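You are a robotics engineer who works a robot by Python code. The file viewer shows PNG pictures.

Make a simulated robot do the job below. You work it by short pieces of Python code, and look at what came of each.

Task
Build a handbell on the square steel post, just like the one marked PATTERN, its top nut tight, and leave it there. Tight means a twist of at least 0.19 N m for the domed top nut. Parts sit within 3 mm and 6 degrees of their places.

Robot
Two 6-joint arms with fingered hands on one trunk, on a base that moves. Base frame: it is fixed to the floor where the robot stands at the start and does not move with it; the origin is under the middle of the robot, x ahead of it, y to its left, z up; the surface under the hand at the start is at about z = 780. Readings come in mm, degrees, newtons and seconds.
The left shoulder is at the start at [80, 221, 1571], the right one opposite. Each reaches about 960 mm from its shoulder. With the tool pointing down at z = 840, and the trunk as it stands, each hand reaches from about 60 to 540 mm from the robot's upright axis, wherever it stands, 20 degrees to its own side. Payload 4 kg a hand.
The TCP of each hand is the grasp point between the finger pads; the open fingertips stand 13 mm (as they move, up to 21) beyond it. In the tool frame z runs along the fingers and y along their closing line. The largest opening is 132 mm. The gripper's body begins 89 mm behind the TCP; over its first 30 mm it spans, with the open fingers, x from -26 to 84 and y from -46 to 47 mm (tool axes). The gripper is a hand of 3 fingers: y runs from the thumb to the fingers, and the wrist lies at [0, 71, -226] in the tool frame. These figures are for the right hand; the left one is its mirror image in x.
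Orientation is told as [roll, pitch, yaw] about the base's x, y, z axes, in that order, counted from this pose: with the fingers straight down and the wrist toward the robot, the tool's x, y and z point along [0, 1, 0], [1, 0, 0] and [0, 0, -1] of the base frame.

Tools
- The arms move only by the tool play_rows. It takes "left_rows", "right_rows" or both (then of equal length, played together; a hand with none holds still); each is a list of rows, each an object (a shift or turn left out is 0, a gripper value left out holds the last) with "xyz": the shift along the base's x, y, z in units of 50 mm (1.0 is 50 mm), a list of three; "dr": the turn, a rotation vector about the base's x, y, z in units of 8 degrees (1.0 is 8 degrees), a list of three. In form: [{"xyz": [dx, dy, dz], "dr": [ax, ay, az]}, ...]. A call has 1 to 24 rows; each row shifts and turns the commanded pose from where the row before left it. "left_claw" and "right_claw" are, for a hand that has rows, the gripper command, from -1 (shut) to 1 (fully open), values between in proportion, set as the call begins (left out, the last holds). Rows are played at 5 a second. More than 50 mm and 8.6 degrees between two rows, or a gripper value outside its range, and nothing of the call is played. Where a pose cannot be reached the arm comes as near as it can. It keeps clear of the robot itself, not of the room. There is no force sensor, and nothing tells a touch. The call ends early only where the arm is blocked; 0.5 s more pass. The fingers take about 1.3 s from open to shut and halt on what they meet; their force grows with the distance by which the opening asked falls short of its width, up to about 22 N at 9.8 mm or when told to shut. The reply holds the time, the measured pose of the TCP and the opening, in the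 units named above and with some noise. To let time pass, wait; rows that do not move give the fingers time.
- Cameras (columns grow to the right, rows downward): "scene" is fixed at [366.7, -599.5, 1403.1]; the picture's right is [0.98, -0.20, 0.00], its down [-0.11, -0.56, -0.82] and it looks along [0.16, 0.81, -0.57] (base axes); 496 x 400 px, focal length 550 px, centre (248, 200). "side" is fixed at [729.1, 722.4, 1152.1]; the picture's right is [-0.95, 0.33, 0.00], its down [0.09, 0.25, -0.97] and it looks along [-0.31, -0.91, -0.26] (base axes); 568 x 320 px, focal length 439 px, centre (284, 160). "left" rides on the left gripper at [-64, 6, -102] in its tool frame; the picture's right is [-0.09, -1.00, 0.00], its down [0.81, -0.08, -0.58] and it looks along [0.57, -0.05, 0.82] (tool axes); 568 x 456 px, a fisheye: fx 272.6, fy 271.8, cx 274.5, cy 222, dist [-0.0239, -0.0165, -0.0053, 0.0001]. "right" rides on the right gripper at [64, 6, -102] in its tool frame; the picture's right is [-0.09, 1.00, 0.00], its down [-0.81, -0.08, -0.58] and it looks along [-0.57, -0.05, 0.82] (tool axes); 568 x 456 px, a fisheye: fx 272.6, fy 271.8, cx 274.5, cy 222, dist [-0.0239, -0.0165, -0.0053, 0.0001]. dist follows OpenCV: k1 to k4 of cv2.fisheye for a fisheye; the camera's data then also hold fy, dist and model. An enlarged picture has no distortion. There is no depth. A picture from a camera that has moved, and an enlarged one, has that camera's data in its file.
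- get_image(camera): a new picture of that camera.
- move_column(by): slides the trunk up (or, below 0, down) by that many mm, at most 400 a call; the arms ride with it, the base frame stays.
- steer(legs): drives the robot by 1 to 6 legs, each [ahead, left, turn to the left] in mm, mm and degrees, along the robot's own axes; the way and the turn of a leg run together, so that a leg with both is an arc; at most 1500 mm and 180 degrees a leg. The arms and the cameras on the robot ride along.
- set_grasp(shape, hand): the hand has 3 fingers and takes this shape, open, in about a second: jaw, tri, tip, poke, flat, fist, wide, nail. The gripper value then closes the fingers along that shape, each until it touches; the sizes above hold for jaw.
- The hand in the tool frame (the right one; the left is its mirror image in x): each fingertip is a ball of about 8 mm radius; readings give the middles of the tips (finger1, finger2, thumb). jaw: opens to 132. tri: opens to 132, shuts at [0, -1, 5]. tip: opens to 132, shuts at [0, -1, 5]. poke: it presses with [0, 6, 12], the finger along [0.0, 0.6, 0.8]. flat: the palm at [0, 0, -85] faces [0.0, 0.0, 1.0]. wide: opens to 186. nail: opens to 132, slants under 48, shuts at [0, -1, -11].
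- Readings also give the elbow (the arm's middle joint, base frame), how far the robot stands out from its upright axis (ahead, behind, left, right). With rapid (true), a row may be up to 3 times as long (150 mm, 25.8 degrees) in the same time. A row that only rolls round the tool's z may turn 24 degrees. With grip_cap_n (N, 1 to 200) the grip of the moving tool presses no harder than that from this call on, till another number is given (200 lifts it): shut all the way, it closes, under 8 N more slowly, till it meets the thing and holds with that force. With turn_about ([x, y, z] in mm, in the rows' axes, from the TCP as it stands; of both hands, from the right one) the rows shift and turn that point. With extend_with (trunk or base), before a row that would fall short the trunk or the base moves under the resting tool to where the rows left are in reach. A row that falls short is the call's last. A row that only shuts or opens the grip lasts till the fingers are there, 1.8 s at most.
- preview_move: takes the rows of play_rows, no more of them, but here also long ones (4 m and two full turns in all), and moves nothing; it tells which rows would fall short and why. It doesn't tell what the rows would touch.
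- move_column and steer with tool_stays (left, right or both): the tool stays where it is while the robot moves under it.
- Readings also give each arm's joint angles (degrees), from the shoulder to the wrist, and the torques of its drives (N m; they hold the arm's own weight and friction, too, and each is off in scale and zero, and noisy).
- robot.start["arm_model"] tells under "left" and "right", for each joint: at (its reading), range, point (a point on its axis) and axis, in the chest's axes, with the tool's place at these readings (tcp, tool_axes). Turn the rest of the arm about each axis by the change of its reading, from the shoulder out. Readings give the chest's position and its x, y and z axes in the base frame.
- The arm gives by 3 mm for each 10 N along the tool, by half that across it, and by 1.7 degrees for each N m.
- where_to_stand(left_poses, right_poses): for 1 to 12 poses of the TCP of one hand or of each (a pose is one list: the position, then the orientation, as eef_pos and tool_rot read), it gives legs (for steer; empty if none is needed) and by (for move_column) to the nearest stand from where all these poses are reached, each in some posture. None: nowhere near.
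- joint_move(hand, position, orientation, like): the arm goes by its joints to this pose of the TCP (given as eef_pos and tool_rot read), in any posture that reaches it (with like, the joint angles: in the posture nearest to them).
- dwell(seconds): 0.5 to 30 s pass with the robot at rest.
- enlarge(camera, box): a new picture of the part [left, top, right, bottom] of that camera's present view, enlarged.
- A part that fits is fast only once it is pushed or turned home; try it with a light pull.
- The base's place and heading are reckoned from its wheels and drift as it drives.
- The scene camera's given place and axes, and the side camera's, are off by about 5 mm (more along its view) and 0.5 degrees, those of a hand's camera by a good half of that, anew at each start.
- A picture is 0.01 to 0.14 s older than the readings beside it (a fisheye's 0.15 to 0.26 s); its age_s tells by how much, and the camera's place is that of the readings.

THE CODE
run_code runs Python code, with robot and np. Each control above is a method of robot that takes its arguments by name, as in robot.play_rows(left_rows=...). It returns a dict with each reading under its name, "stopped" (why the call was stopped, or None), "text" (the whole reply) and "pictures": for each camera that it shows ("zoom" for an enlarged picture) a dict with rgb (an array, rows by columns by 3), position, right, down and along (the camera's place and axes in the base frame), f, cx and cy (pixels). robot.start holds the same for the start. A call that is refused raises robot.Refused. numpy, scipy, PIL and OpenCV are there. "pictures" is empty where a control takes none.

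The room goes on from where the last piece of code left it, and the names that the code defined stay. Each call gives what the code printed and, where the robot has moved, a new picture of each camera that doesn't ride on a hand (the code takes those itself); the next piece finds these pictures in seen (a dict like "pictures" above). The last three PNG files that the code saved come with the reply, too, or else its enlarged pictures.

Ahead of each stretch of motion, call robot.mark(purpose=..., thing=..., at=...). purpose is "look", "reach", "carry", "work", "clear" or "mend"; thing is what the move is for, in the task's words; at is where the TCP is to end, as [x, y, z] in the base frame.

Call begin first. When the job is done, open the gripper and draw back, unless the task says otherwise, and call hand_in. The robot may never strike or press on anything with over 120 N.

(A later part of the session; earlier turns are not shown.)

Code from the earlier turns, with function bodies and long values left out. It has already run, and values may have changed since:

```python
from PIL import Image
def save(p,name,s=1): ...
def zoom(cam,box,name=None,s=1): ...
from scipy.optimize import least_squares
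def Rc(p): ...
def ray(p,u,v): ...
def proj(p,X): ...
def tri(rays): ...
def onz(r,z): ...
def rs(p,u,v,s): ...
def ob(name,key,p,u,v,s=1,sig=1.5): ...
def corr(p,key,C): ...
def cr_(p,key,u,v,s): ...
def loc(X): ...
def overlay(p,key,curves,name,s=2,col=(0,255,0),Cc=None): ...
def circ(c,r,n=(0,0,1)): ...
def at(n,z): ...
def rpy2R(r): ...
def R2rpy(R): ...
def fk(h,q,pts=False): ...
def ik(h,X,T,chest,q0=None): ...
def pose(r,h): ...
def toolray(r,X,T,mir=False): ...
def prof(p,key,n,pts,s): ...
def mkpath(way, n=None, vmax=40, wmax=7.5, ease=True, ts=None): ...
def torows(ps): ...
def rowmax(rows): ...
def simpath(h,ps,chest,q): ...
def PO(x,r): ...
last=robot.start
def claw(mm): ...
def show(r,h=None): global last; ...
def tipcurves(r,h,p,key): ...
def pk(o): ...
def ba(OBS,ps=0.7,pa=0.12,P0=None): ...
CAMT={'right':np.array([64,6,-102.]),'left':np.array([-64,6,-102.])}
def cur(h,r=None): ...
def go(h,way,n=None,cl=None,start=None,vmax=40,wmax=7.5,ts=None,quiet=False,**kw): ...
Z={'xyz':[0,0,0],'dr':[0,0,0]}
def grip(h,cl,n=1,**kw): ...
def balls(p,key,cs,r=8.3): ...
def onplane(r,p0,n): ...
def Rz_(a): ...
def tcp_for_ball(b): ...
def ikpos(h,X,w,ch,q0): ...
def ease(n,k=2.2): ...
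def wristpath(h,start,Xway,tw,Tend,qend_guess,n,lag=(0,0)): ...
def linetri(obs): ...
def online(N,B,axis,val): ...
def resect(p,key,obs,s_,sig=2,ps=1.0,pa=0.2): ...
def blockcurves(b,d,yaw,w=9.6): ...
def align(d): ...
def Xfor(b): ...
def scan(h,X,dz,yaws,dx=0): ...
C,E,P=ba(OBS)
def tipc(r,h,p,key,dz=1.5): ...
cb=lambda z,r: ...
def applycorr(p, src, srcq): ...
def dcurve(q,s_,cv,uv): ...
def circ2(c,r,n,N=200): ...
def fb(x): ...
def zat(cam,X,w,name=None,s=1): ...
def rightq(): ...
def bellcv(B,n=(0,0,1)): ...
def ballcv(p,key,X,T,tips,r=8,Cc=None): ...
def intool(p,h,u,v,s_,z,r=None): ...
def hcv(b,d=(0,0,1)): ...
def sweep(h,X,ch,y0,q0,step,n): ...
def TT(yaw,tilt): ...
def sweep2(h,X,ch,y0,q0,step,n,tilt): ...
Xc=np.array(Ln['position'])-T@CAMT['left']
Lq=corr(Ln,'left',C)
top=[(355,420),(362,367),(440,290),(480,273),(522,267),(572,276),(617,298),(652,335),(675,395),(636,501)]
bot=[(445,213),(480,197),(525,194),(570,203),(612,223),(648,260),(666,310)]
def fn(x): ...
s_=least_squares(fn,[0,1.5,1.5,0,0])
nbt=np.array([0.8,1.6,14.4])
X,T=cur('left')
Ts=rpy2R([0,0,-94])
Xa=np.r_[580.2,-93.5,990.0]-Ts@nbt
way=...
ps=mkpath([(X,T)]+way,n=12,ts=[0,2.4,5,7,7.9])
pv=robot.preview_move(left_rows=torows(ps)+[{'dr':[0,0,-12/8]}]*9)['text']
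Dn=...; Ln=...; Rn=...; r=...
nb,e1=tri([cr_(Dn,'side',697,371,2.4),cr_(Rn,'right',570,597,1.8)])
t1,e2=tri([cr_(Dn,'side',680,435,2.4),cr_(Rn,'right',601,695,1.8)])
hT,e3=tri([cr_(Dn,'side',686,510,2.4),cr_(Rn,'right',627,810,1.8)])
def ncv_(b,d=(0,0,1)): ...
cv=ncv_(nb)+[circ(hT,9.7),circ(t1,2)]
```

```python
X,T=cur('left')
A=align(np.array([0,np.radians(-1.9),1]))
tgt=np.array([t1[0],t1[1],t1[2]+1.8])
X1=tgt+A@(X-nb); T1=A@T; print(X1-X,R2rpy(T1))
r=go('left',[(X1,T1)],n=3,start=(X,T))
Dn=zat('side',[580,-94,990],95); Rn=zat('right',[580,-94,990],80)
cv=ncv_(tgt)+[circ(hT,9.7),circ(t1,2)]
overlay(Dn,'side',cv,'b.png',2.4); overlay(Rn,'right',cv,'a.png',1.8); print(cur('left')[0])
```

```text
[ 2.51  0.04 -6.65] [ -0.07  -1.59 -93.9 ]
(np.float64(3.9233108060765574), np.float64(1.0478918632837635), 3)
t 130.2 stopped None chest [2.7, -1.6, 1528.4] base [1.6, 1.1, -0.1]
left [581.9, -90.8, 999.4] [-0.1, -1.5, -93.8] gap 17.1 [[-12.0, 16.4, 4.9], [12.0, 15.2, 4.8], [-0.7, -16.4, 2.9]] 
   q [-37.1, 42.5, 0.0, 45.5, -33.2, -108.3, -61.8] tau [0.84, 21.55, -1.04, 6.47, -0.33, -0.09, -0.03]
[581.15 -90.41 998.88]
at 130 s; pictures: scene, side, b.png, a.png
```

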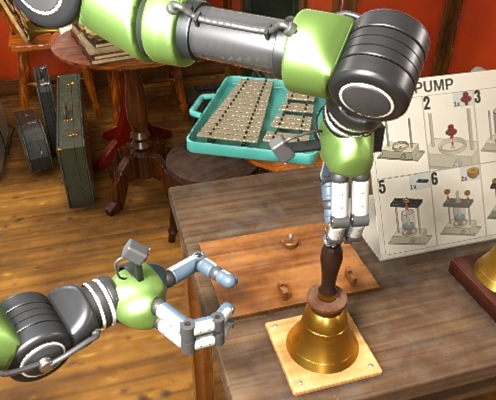

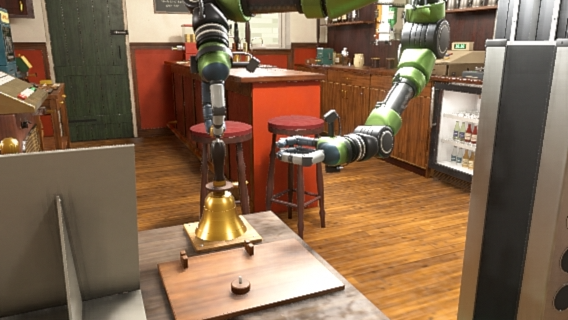

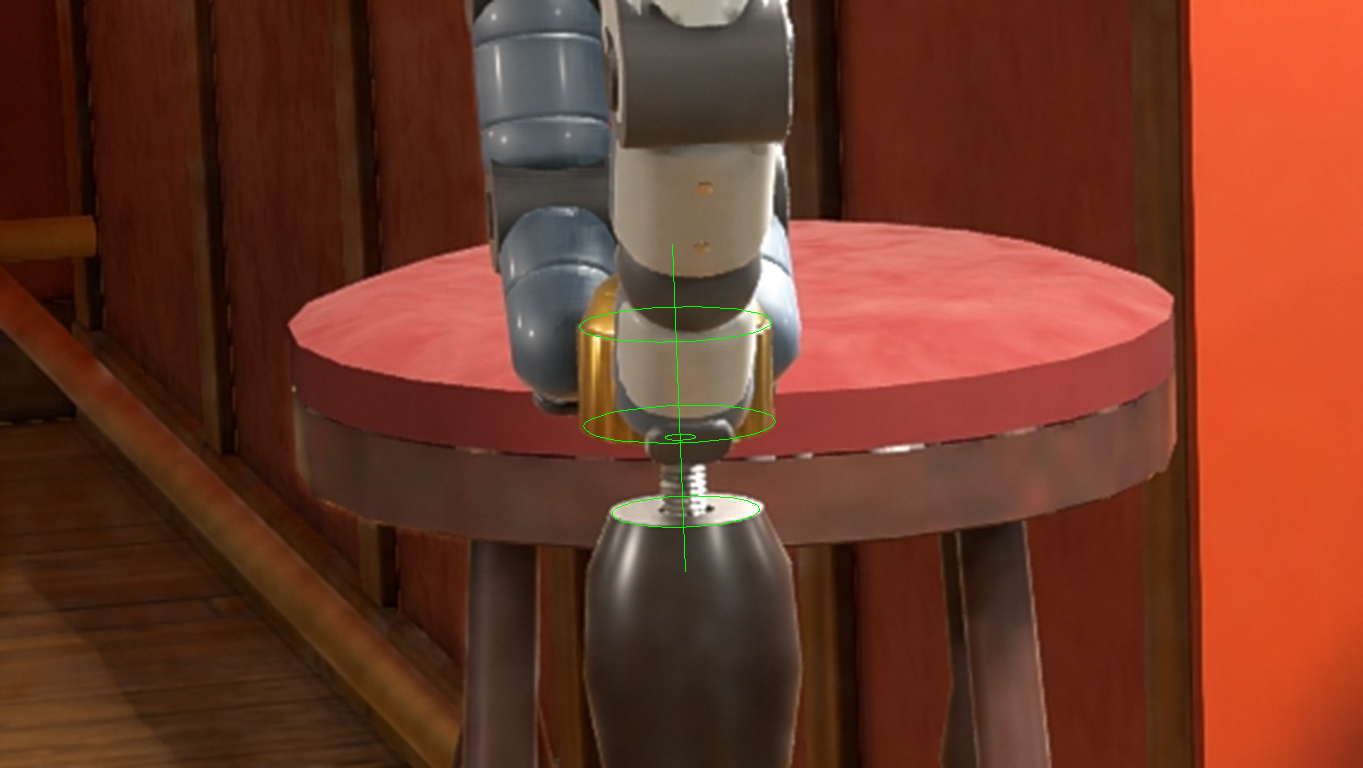

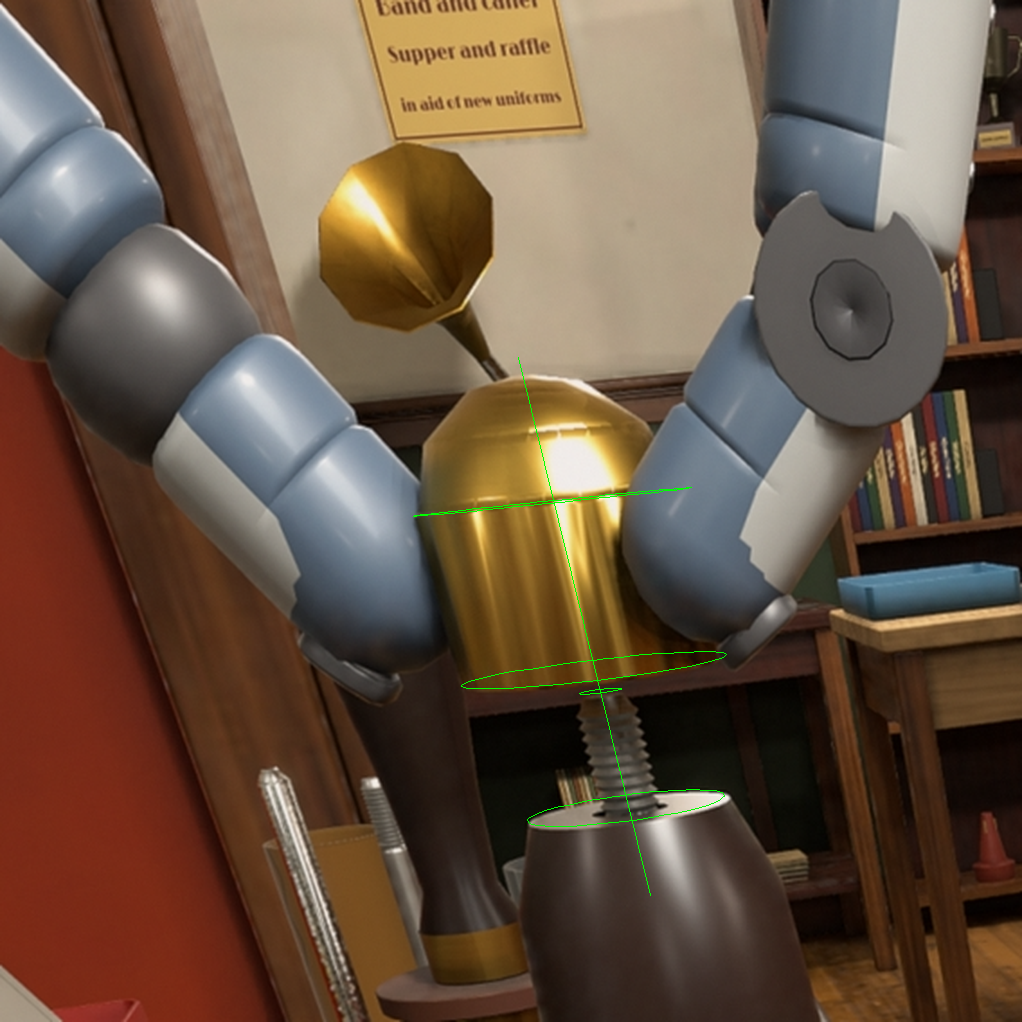

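```python
robot.mark(purpose='work',thing='domed top nut',at=[581.0,-91.5,988.0])
r=robot.play_rows(left_rows=[{'xyz':[-0.1/50,0,-2/50]},{'xyz':[0,0,-2/50]},{'xyz':[0,0,-1.5/50]}]); show(r,'left')
def look(z,nm=('a.png','b.png'),side=True):
    global Rn,Dn
    Rn=zat('right',[580,-94,985],70); c=np.array([t1[0],t1[1],z]); cv=ncv_(c)[:2]+[circ(hT,9.7)]
    overlay(Rn,'right',cv,nm[0],1.8)
    if side: Dn=zat('side',[580,-94,985],95); overlay(Dn,'side',cv,nm[1],2.4)
look(979.0); print(cur('left')[0]); Ln=zoom('left',[190,110,360,280],'c.png',1.8)
```

```text
t 131.1 stopped None chest [2.7, -1.6, 1528.4] base [1.6, 1.1, -0.1]
left [581.2, -90.5, 994.5] [-0.1, -1.5, -93.9] gap 17.1 [[-12.0, 16.4, 4.9], [12.0, 15.2, 4.8], [-0.4, -16.4, 3.5]] 
   q [-37.1, 42.6, 0.0, 44.5, -33.0, -107.5, -61.3] tau [-0.19, 22.22, -0.94, 6.61, -0.35, -0.1, 0.04]
[581.3  -90.46 994.38]
at 131 s; pictures: scene, side, a.png, b.png, c.png
```

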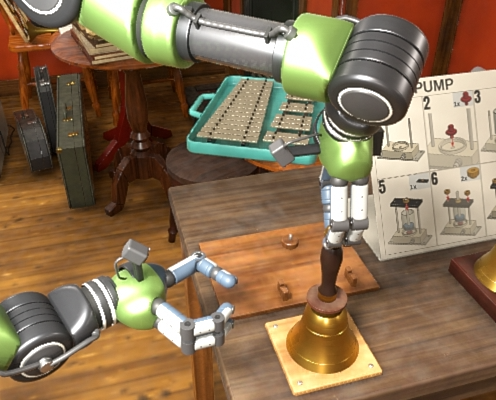

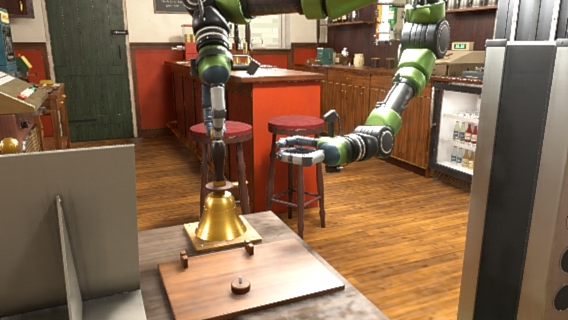

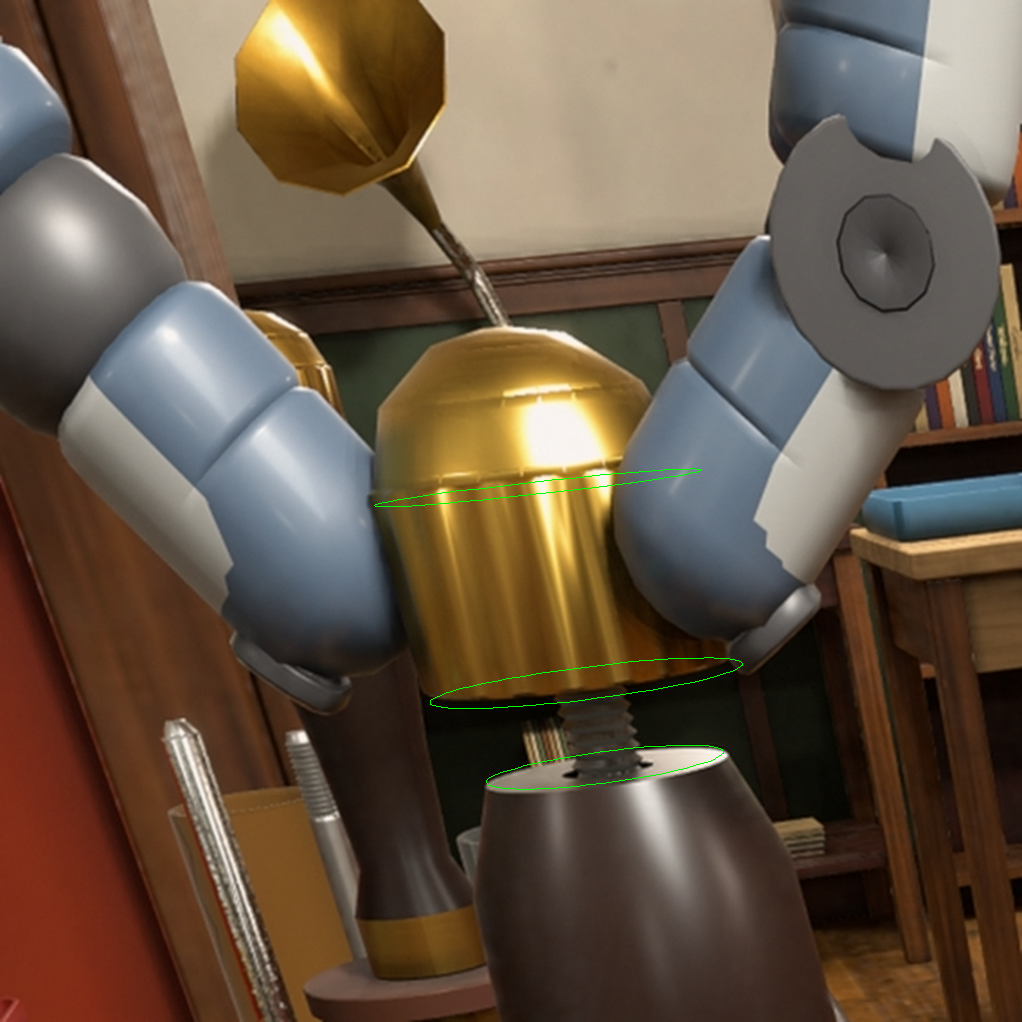

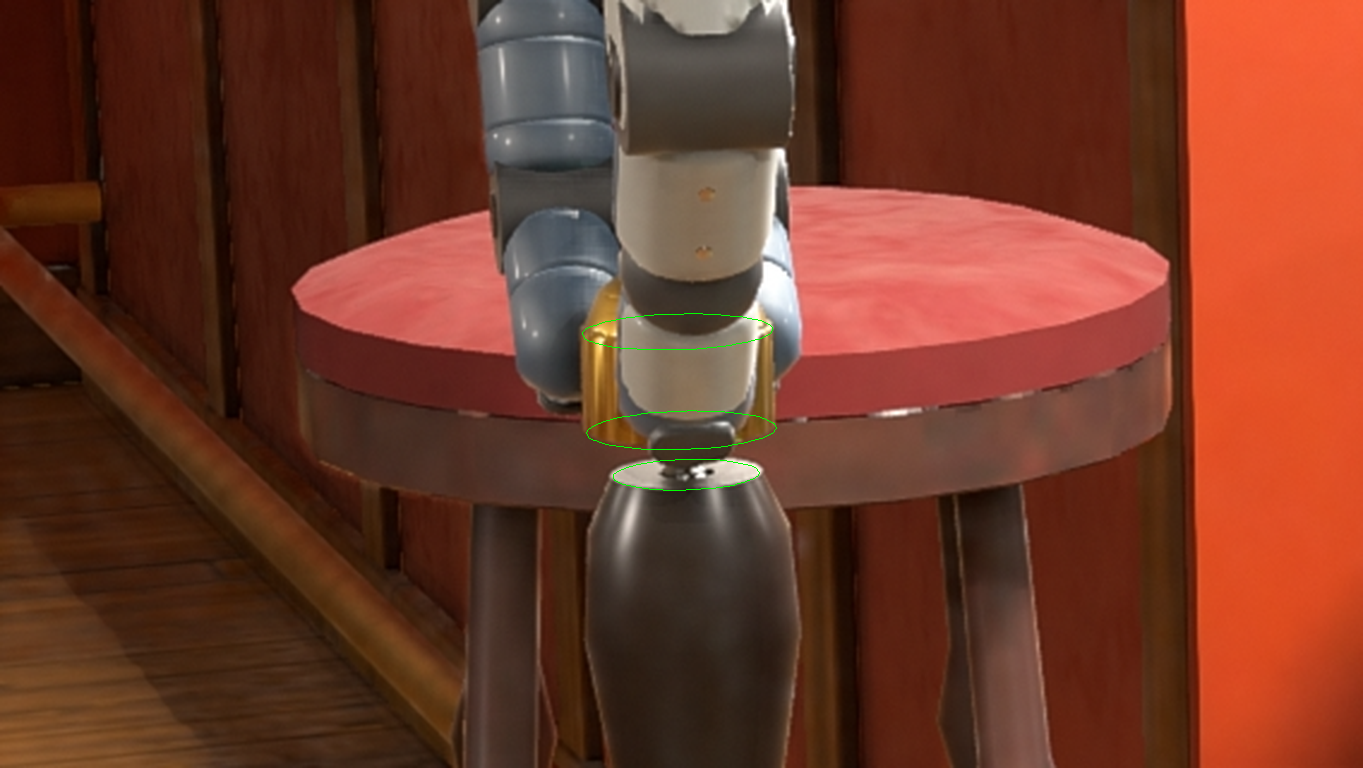

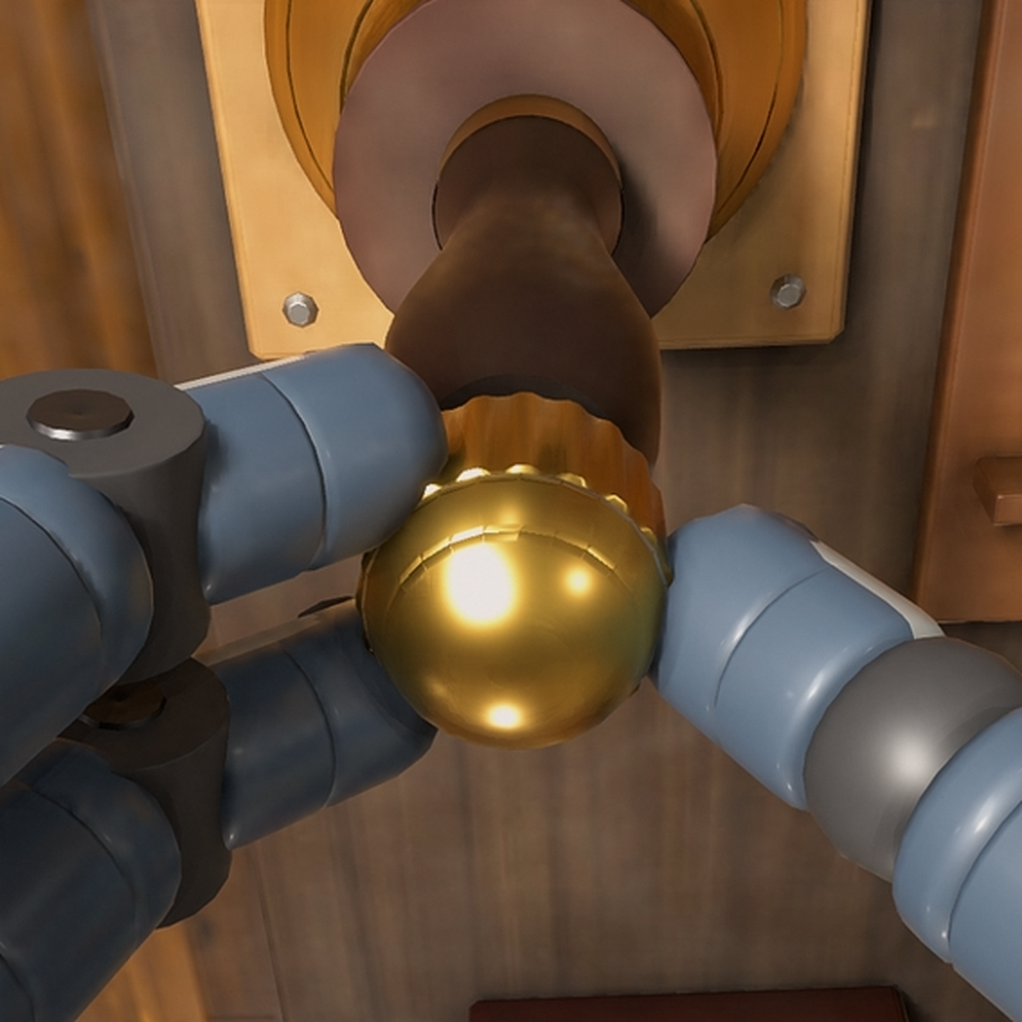

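```python
Ln0=Ln
r=robot.play_rows(left_rows=[{'xyz':[0,-0.2/50,-1.6/50]},{'xyz':[0,0,-1.4/50]}]); show(r,'left')
look(976.6); print(cur('left')[0]); Ln=zoom('left',[190,110,360,280],'c.png',1.8)
```

```text
t 132.0 stopped None chest [2.2, -1.5, 1528.4] base [1.6, 1.1, -0.1]
left [582.7, -91.6, 991.9] [0.0, -1.5, -93.8] gap 17.1 [[-12.0, 16.4, 4.9], [12.0, 15.2, 4.8], [-0.3, -16.8, 3.0]] 
   q [-37.1, 42.9, 0.0, 43.6, -32.9, -107.0, -60.8] tau [-0.11, 20.0, -0.29, 6.41, -0.32, -0.09, 0.01]
[581.64 -91.21 991.39]
at 132 s; pictures: scene, side, a.png, b.png, c.png
```

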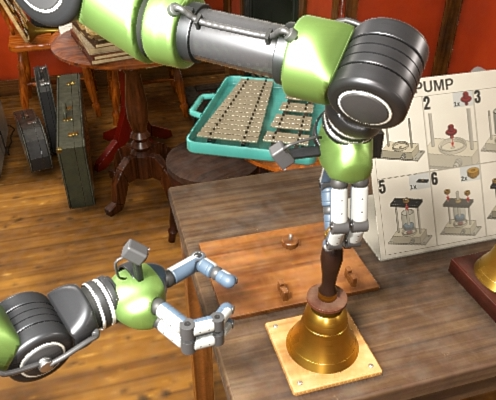

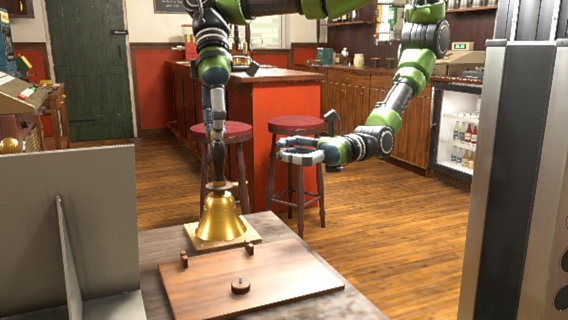

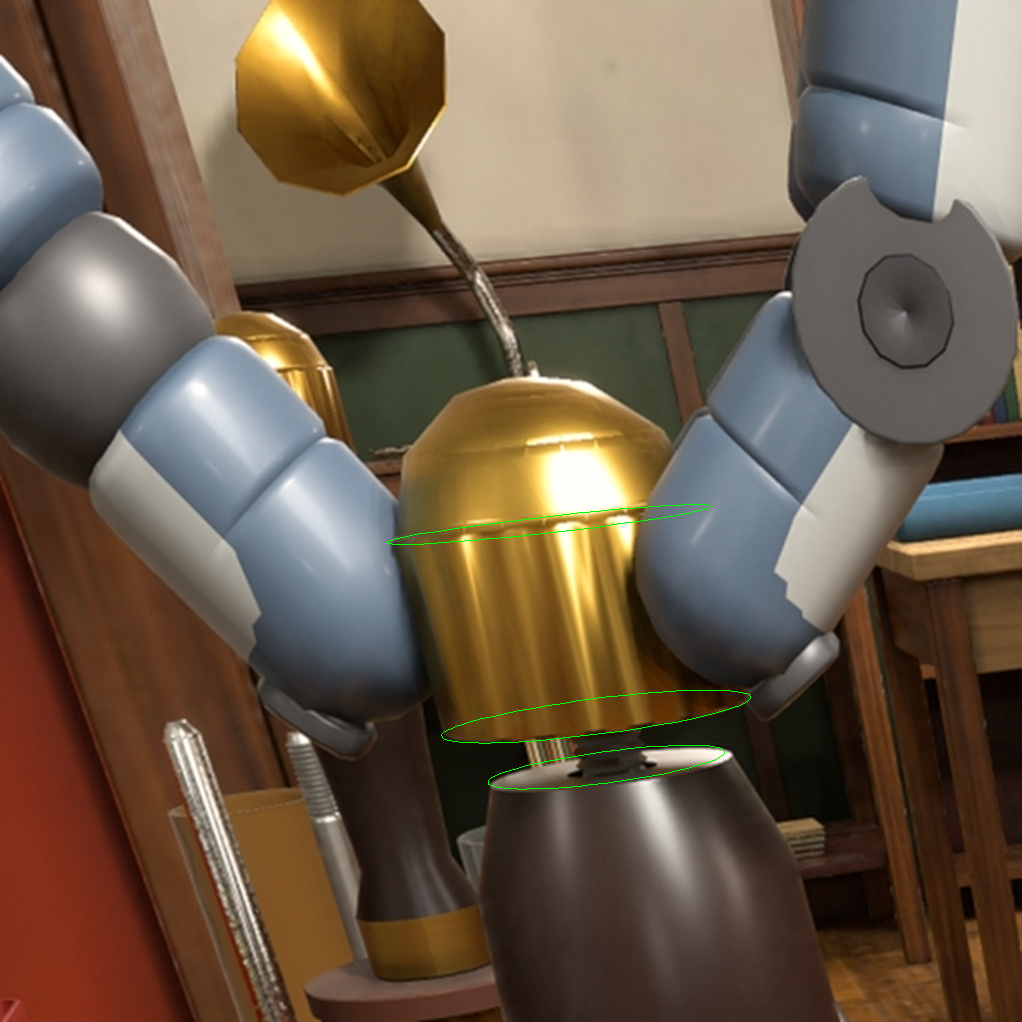

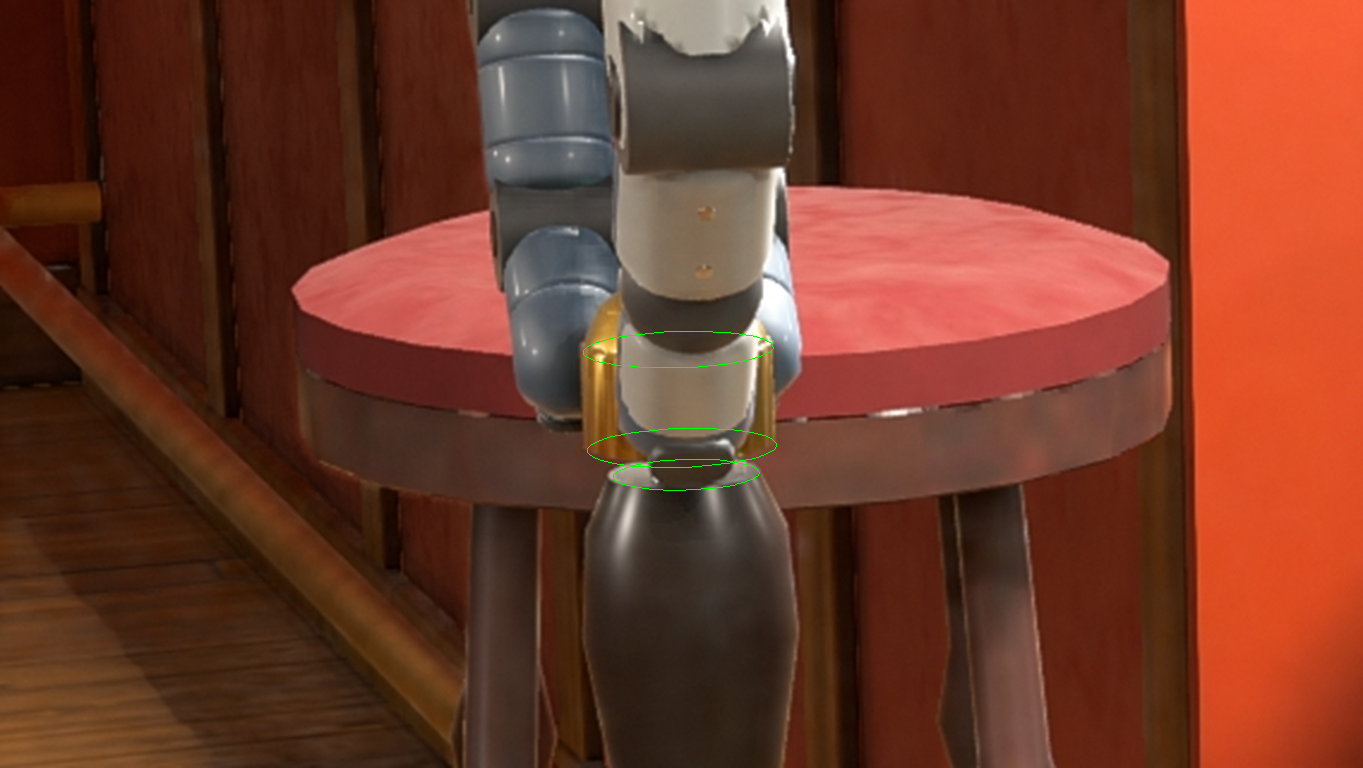

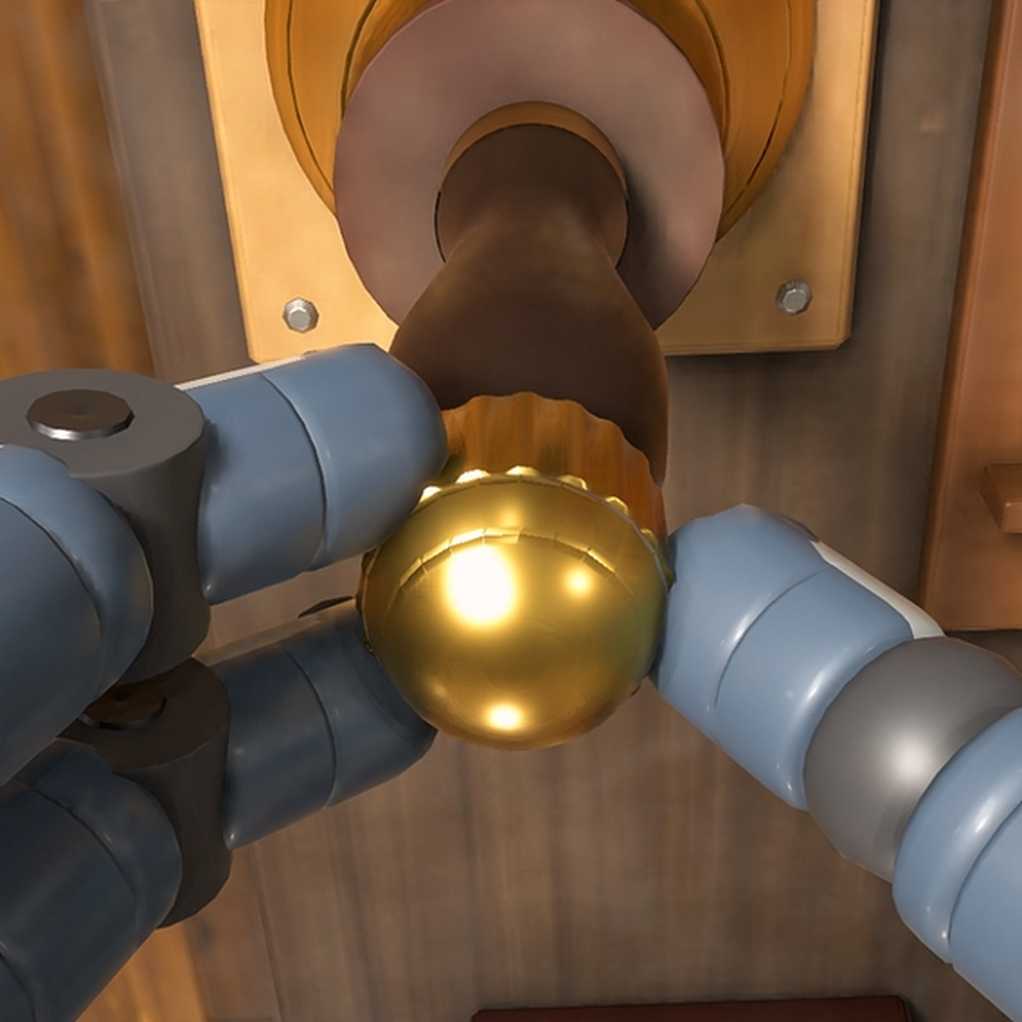

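```python
X,T=cur('left')
ta=[float(v) for v in T@[0.76,1.88,1.0]]
angs=[5]+[8.4]*11+[5]
rows=[{'xyz':[(-0.3 if i==0 else 0)/50,0,(-0.6 if i==0 else -0.08)/50],'dr':[0,0,-a/8]} for i,a in enumerate(angs)]
print(sum(angs)); pv=robot.preview_move(left_rows=rows)['text']; print(pv)
if pv.startswith('every row'):
    r=robot.play_rows(left_rows=rows,turn_about=ta); show(r,'left')
    look(976.0); print(cur('left')[0]); Ln=zoom('left',[190,110,360,280],'c.png',1.8)
```

```text
102.4
every row is in reach
left fingertips at the last pose, as now bent (base frame): [[570.0, -75.0, 985.0], [564.0, -99.0, 985.0], [598.0, -96.0, 986.0]]
t 135.1 stopped None chest [0.7, -0.4, 1527.5] base [1.6, 1.1, -0.1]
left [584.5, -92.2, 991.4] [-0.2, -1.7, 163.3] gap 17.2 [[-12.0, 16.4, 4.9], [12.0, 15.2, 4.8], [-0.1, -16.6, 3.3]] 
   q [-33.7, 24.1, 0.0, 75.3, -12.0, -62.8, -161.1] tau [1.56, 14.88, -0.37, 6.23, -0.09, 0.48, -0.13]
[583.93 -92.61 990.82]
at 135 s; pictures: scene, side, a.png, b.png, c.png
```

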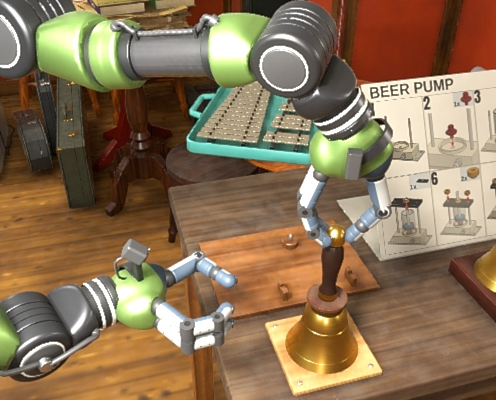

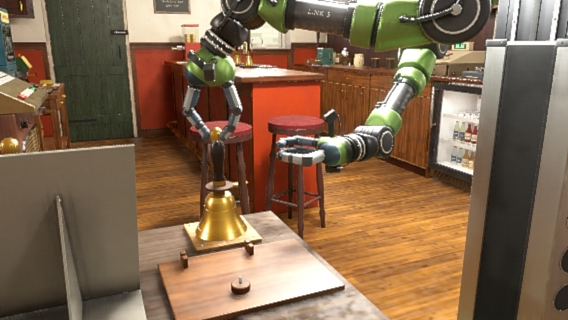

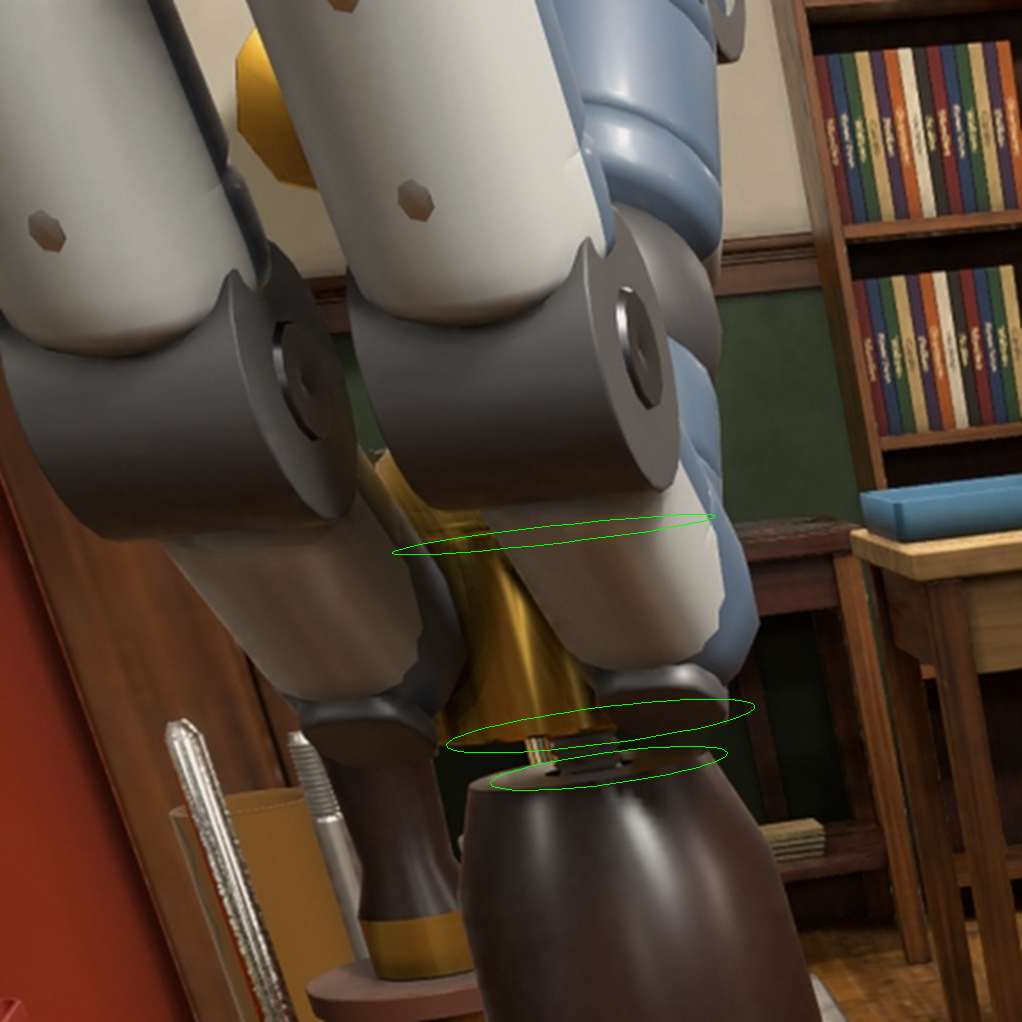

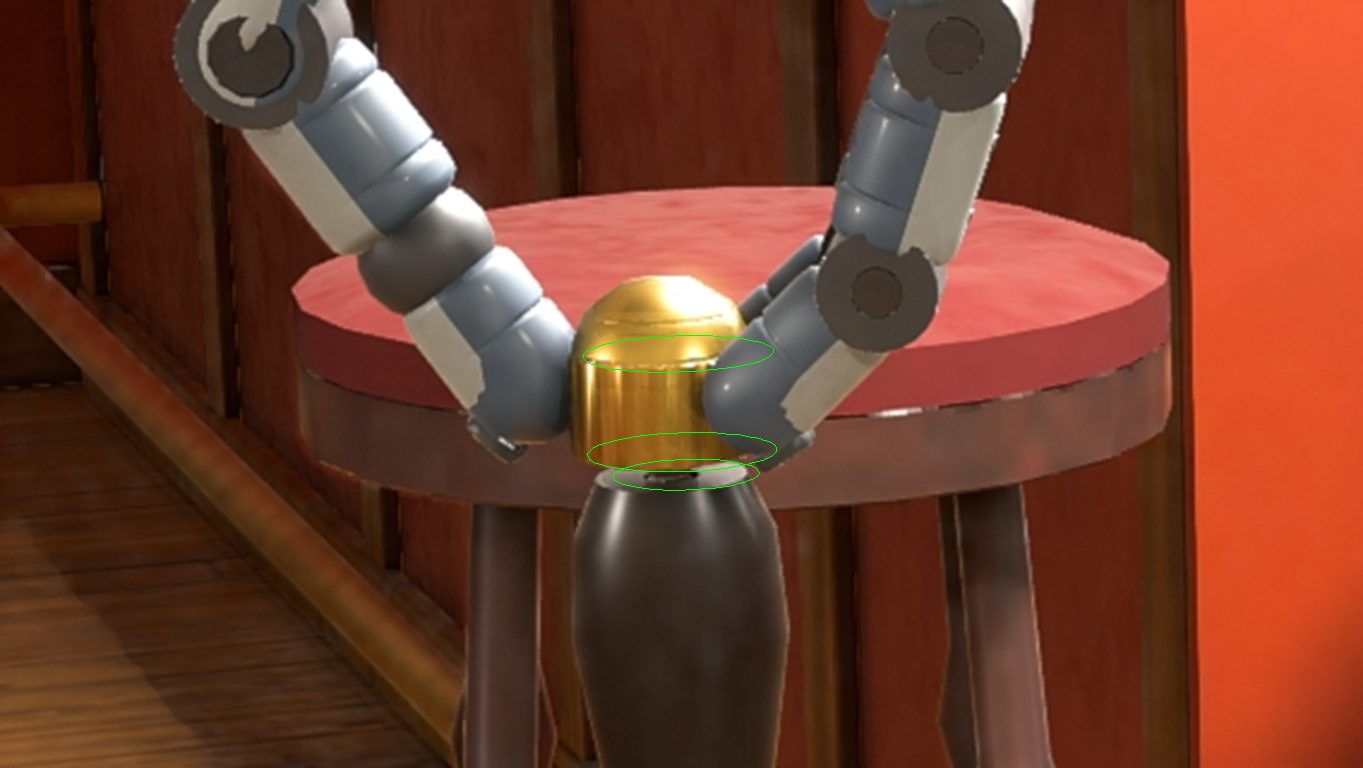

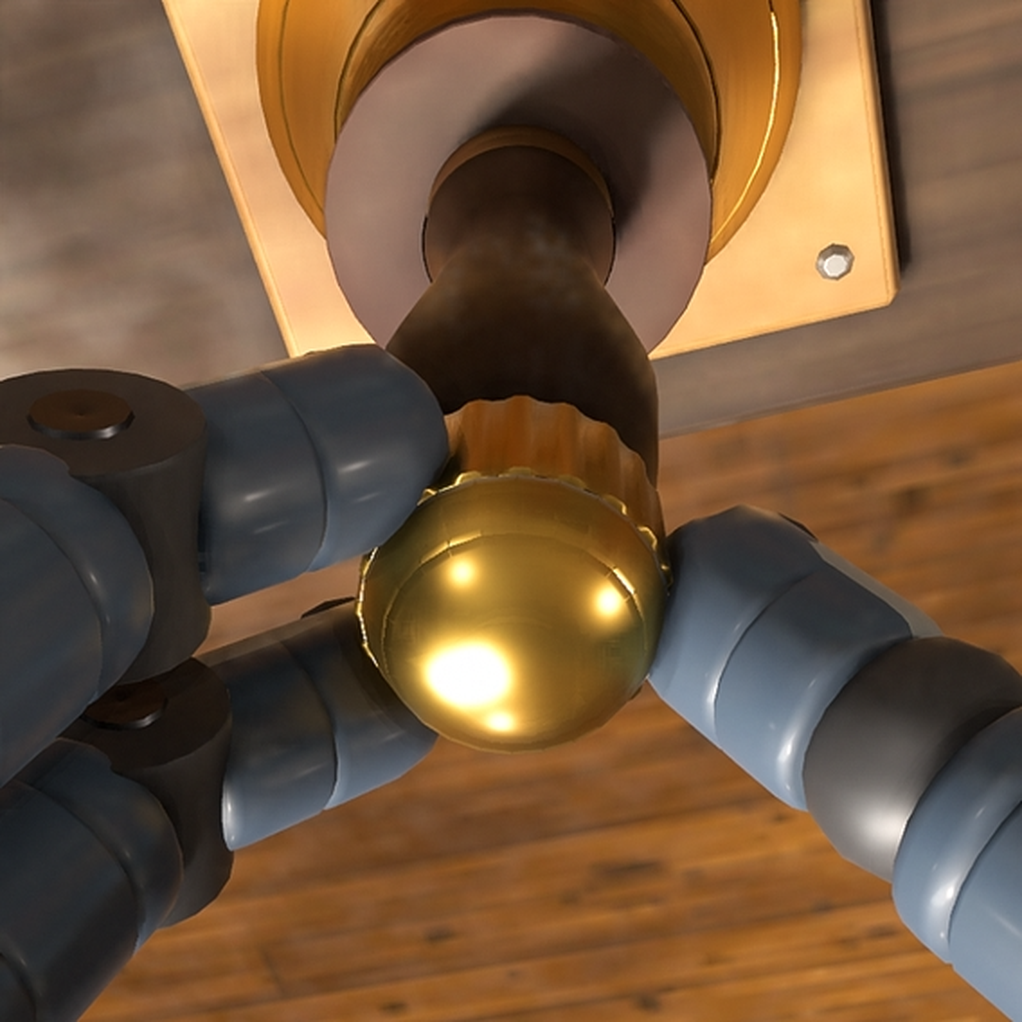

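```python
NT=np.array([0.76,1.88,1.0])
def prof(n,ends=(0.55,0.5)):
    w=np.ones(n); w[0]=ends[0]; w[-1]=ends[1]; return w/w.sum()
def stroke(ang,shift,n,lead,cl,cap=None,quiet=False):
    X,T=pose(last,'left'); ta=[float(v) for v in T@NT]
    rows=[Z]*lead+[{'xyz':[float(v) for v in np.array(shift)*w/50],'dr':[0,0,float(ang*w/8)]} for w in prof(n)]
    kw={'grip_cap_n':cap} if cap else {}
    r=robot.play_rows(left_rows=rows,left_claw=cl,turn_about=ta,rapid=True,**kw)
    global_show(r,quiet)
    return r
def global_show(r,quiet):
    global last; last=r
    print('t',r['time'],r['stopped'],r['left_eef_pos'],r['left_tool_rot'],'gap',r['left_finger_gap'],'q',r['left_joint angles'][3:],'tau',r['left_joint torques'])
    if r['stopped']: print(r['text'])
print(robot.preview_move(left_rows=[{'xyz':[0,0,-0.5/50],'dr':[0,0,16/8]}]*7)['text'])
r=stroke(110,[-0.1,0.4,-3.3],7,1,claw(36))
look(976.5); Ln=zoom('left',[190,110,360,280],'c.png',1.8)
```

```text
every row is in reach
left fingertips at the last pose, as now bent (base frame): [[574.0, -111.0, 981.0], [598.0, -107.0, 981.0], [583.0, -78.0, 982.0]]
t 138.2 None [581.9, -90.5, 987.2] [0.2, -1.4, -86.4] gap 36.1 q [38.6, -30.1, -107.9, -52.7] tau [0.94, 21.24, -0.69, 6.49, -0.2, -0.31, -0.03]
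at 138 s; pictures: scene, side, a.png, b.png, c.png
```

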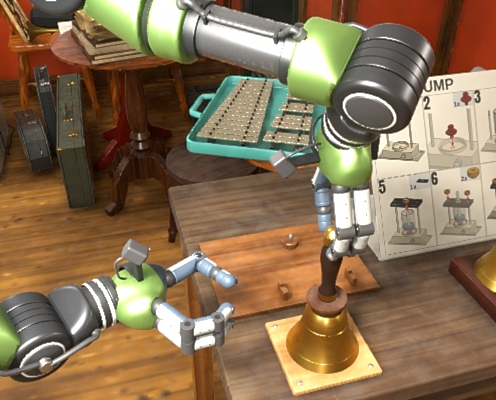

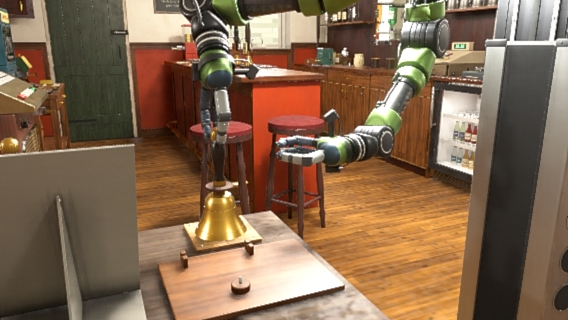

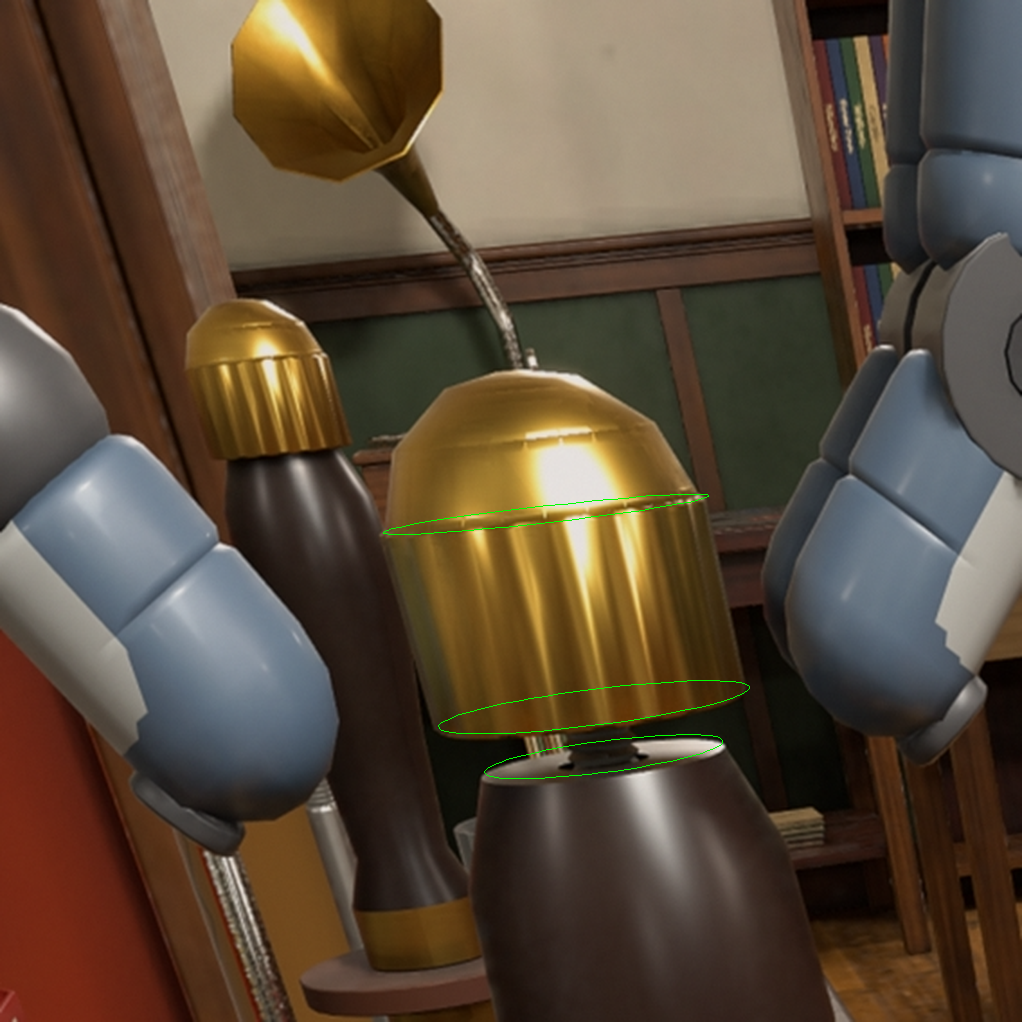

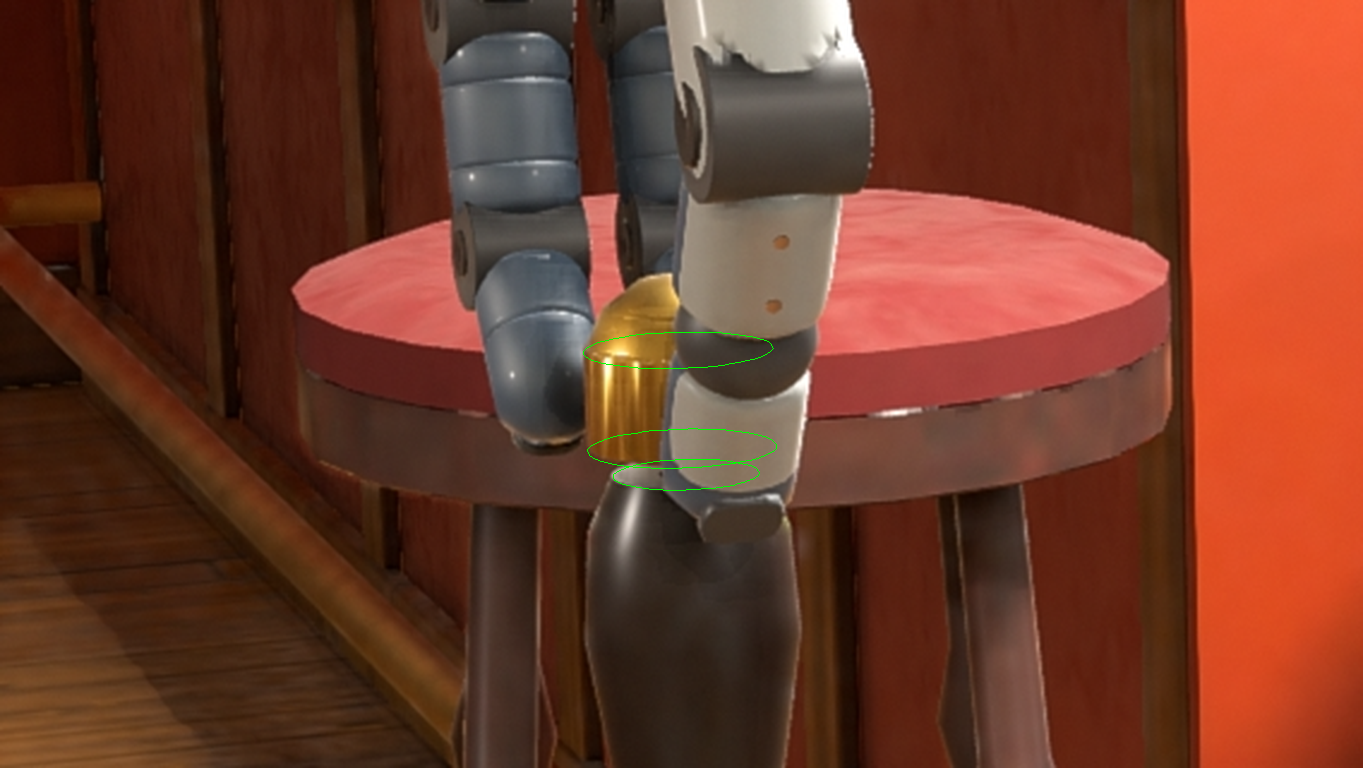

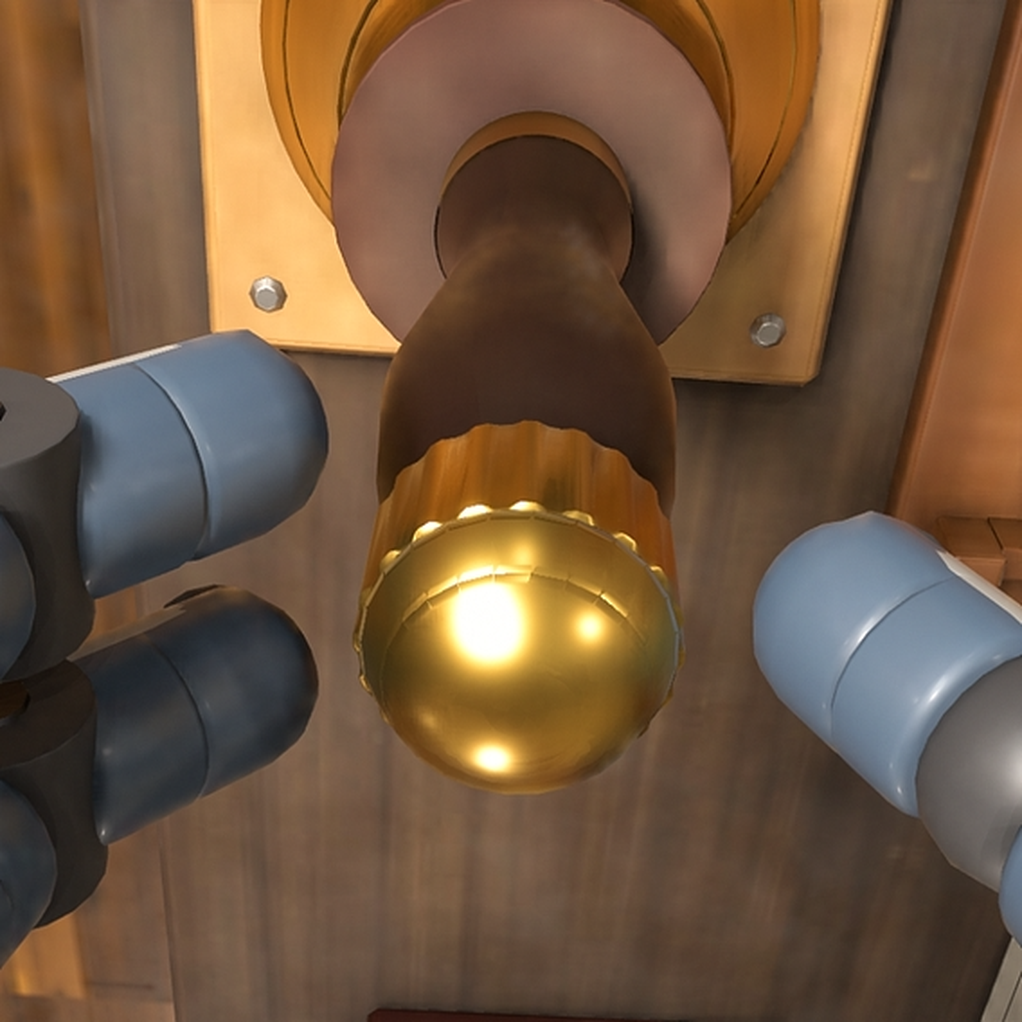

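```python
def gappic():
    p=zat('right',[580,-94,978],48); return p
G=[gappic()]
turned=102.4
print(robot.preview_move(left_rows=[{'dr':[0,0,-114/8/10]}]*10)['text'])
r=stroke(-114,[-1.9,-2.0,-0.8],10,2,-1,12); turned+=114
Dn=zat('side',[580,-94,985],95); Rn=zat('right',[580,-94,985],70); cv=ncv_(np.array([t1[0],t1[1],976.1]))[:2]+[circ(hT,9.7)]
overlay(Dn,'side',cv,'b.png',2.4); overlay(Rn,'right',cv,'c.png',1.4)
r=stroke(114,[1.9,2.0,0.45],7,1,claw(34))
G.append(gappic())
Image.fromarray(np.hstack([g['rgb'] for g in G[-2:]])).resize((1704,852),Image.LANCZOS).save('a.png')
```

```text
every row is in reach
left fingertips at the last pose, as now bent (base frame): [[561.0, -71.0, 982.0], [553.0, -93.0, 982.0], [607.0, -101.0, 981.0]]
t 141.8 None [582.2, -96.0, 985.9] [-0.2, -1.7, 159.5] gap 16.7 q [74.6, -9.4, -61.1, -165.1] tau [1.22, 17.99, -0.89, 7.78, -0.06, 0.67, -0.08]
t 145.0 None [580.6, -91.2, 987.1] [0.1, -1.7, -86.5] gap 34.1 q [38.5, -30.0, -107.7, -52.8] tau [0.46, 21.69, -0.76, 6.12, -0.3, -0.06, 0.02]
at 145 s; pictures: scene, side, b.png, c.png, a.png
```

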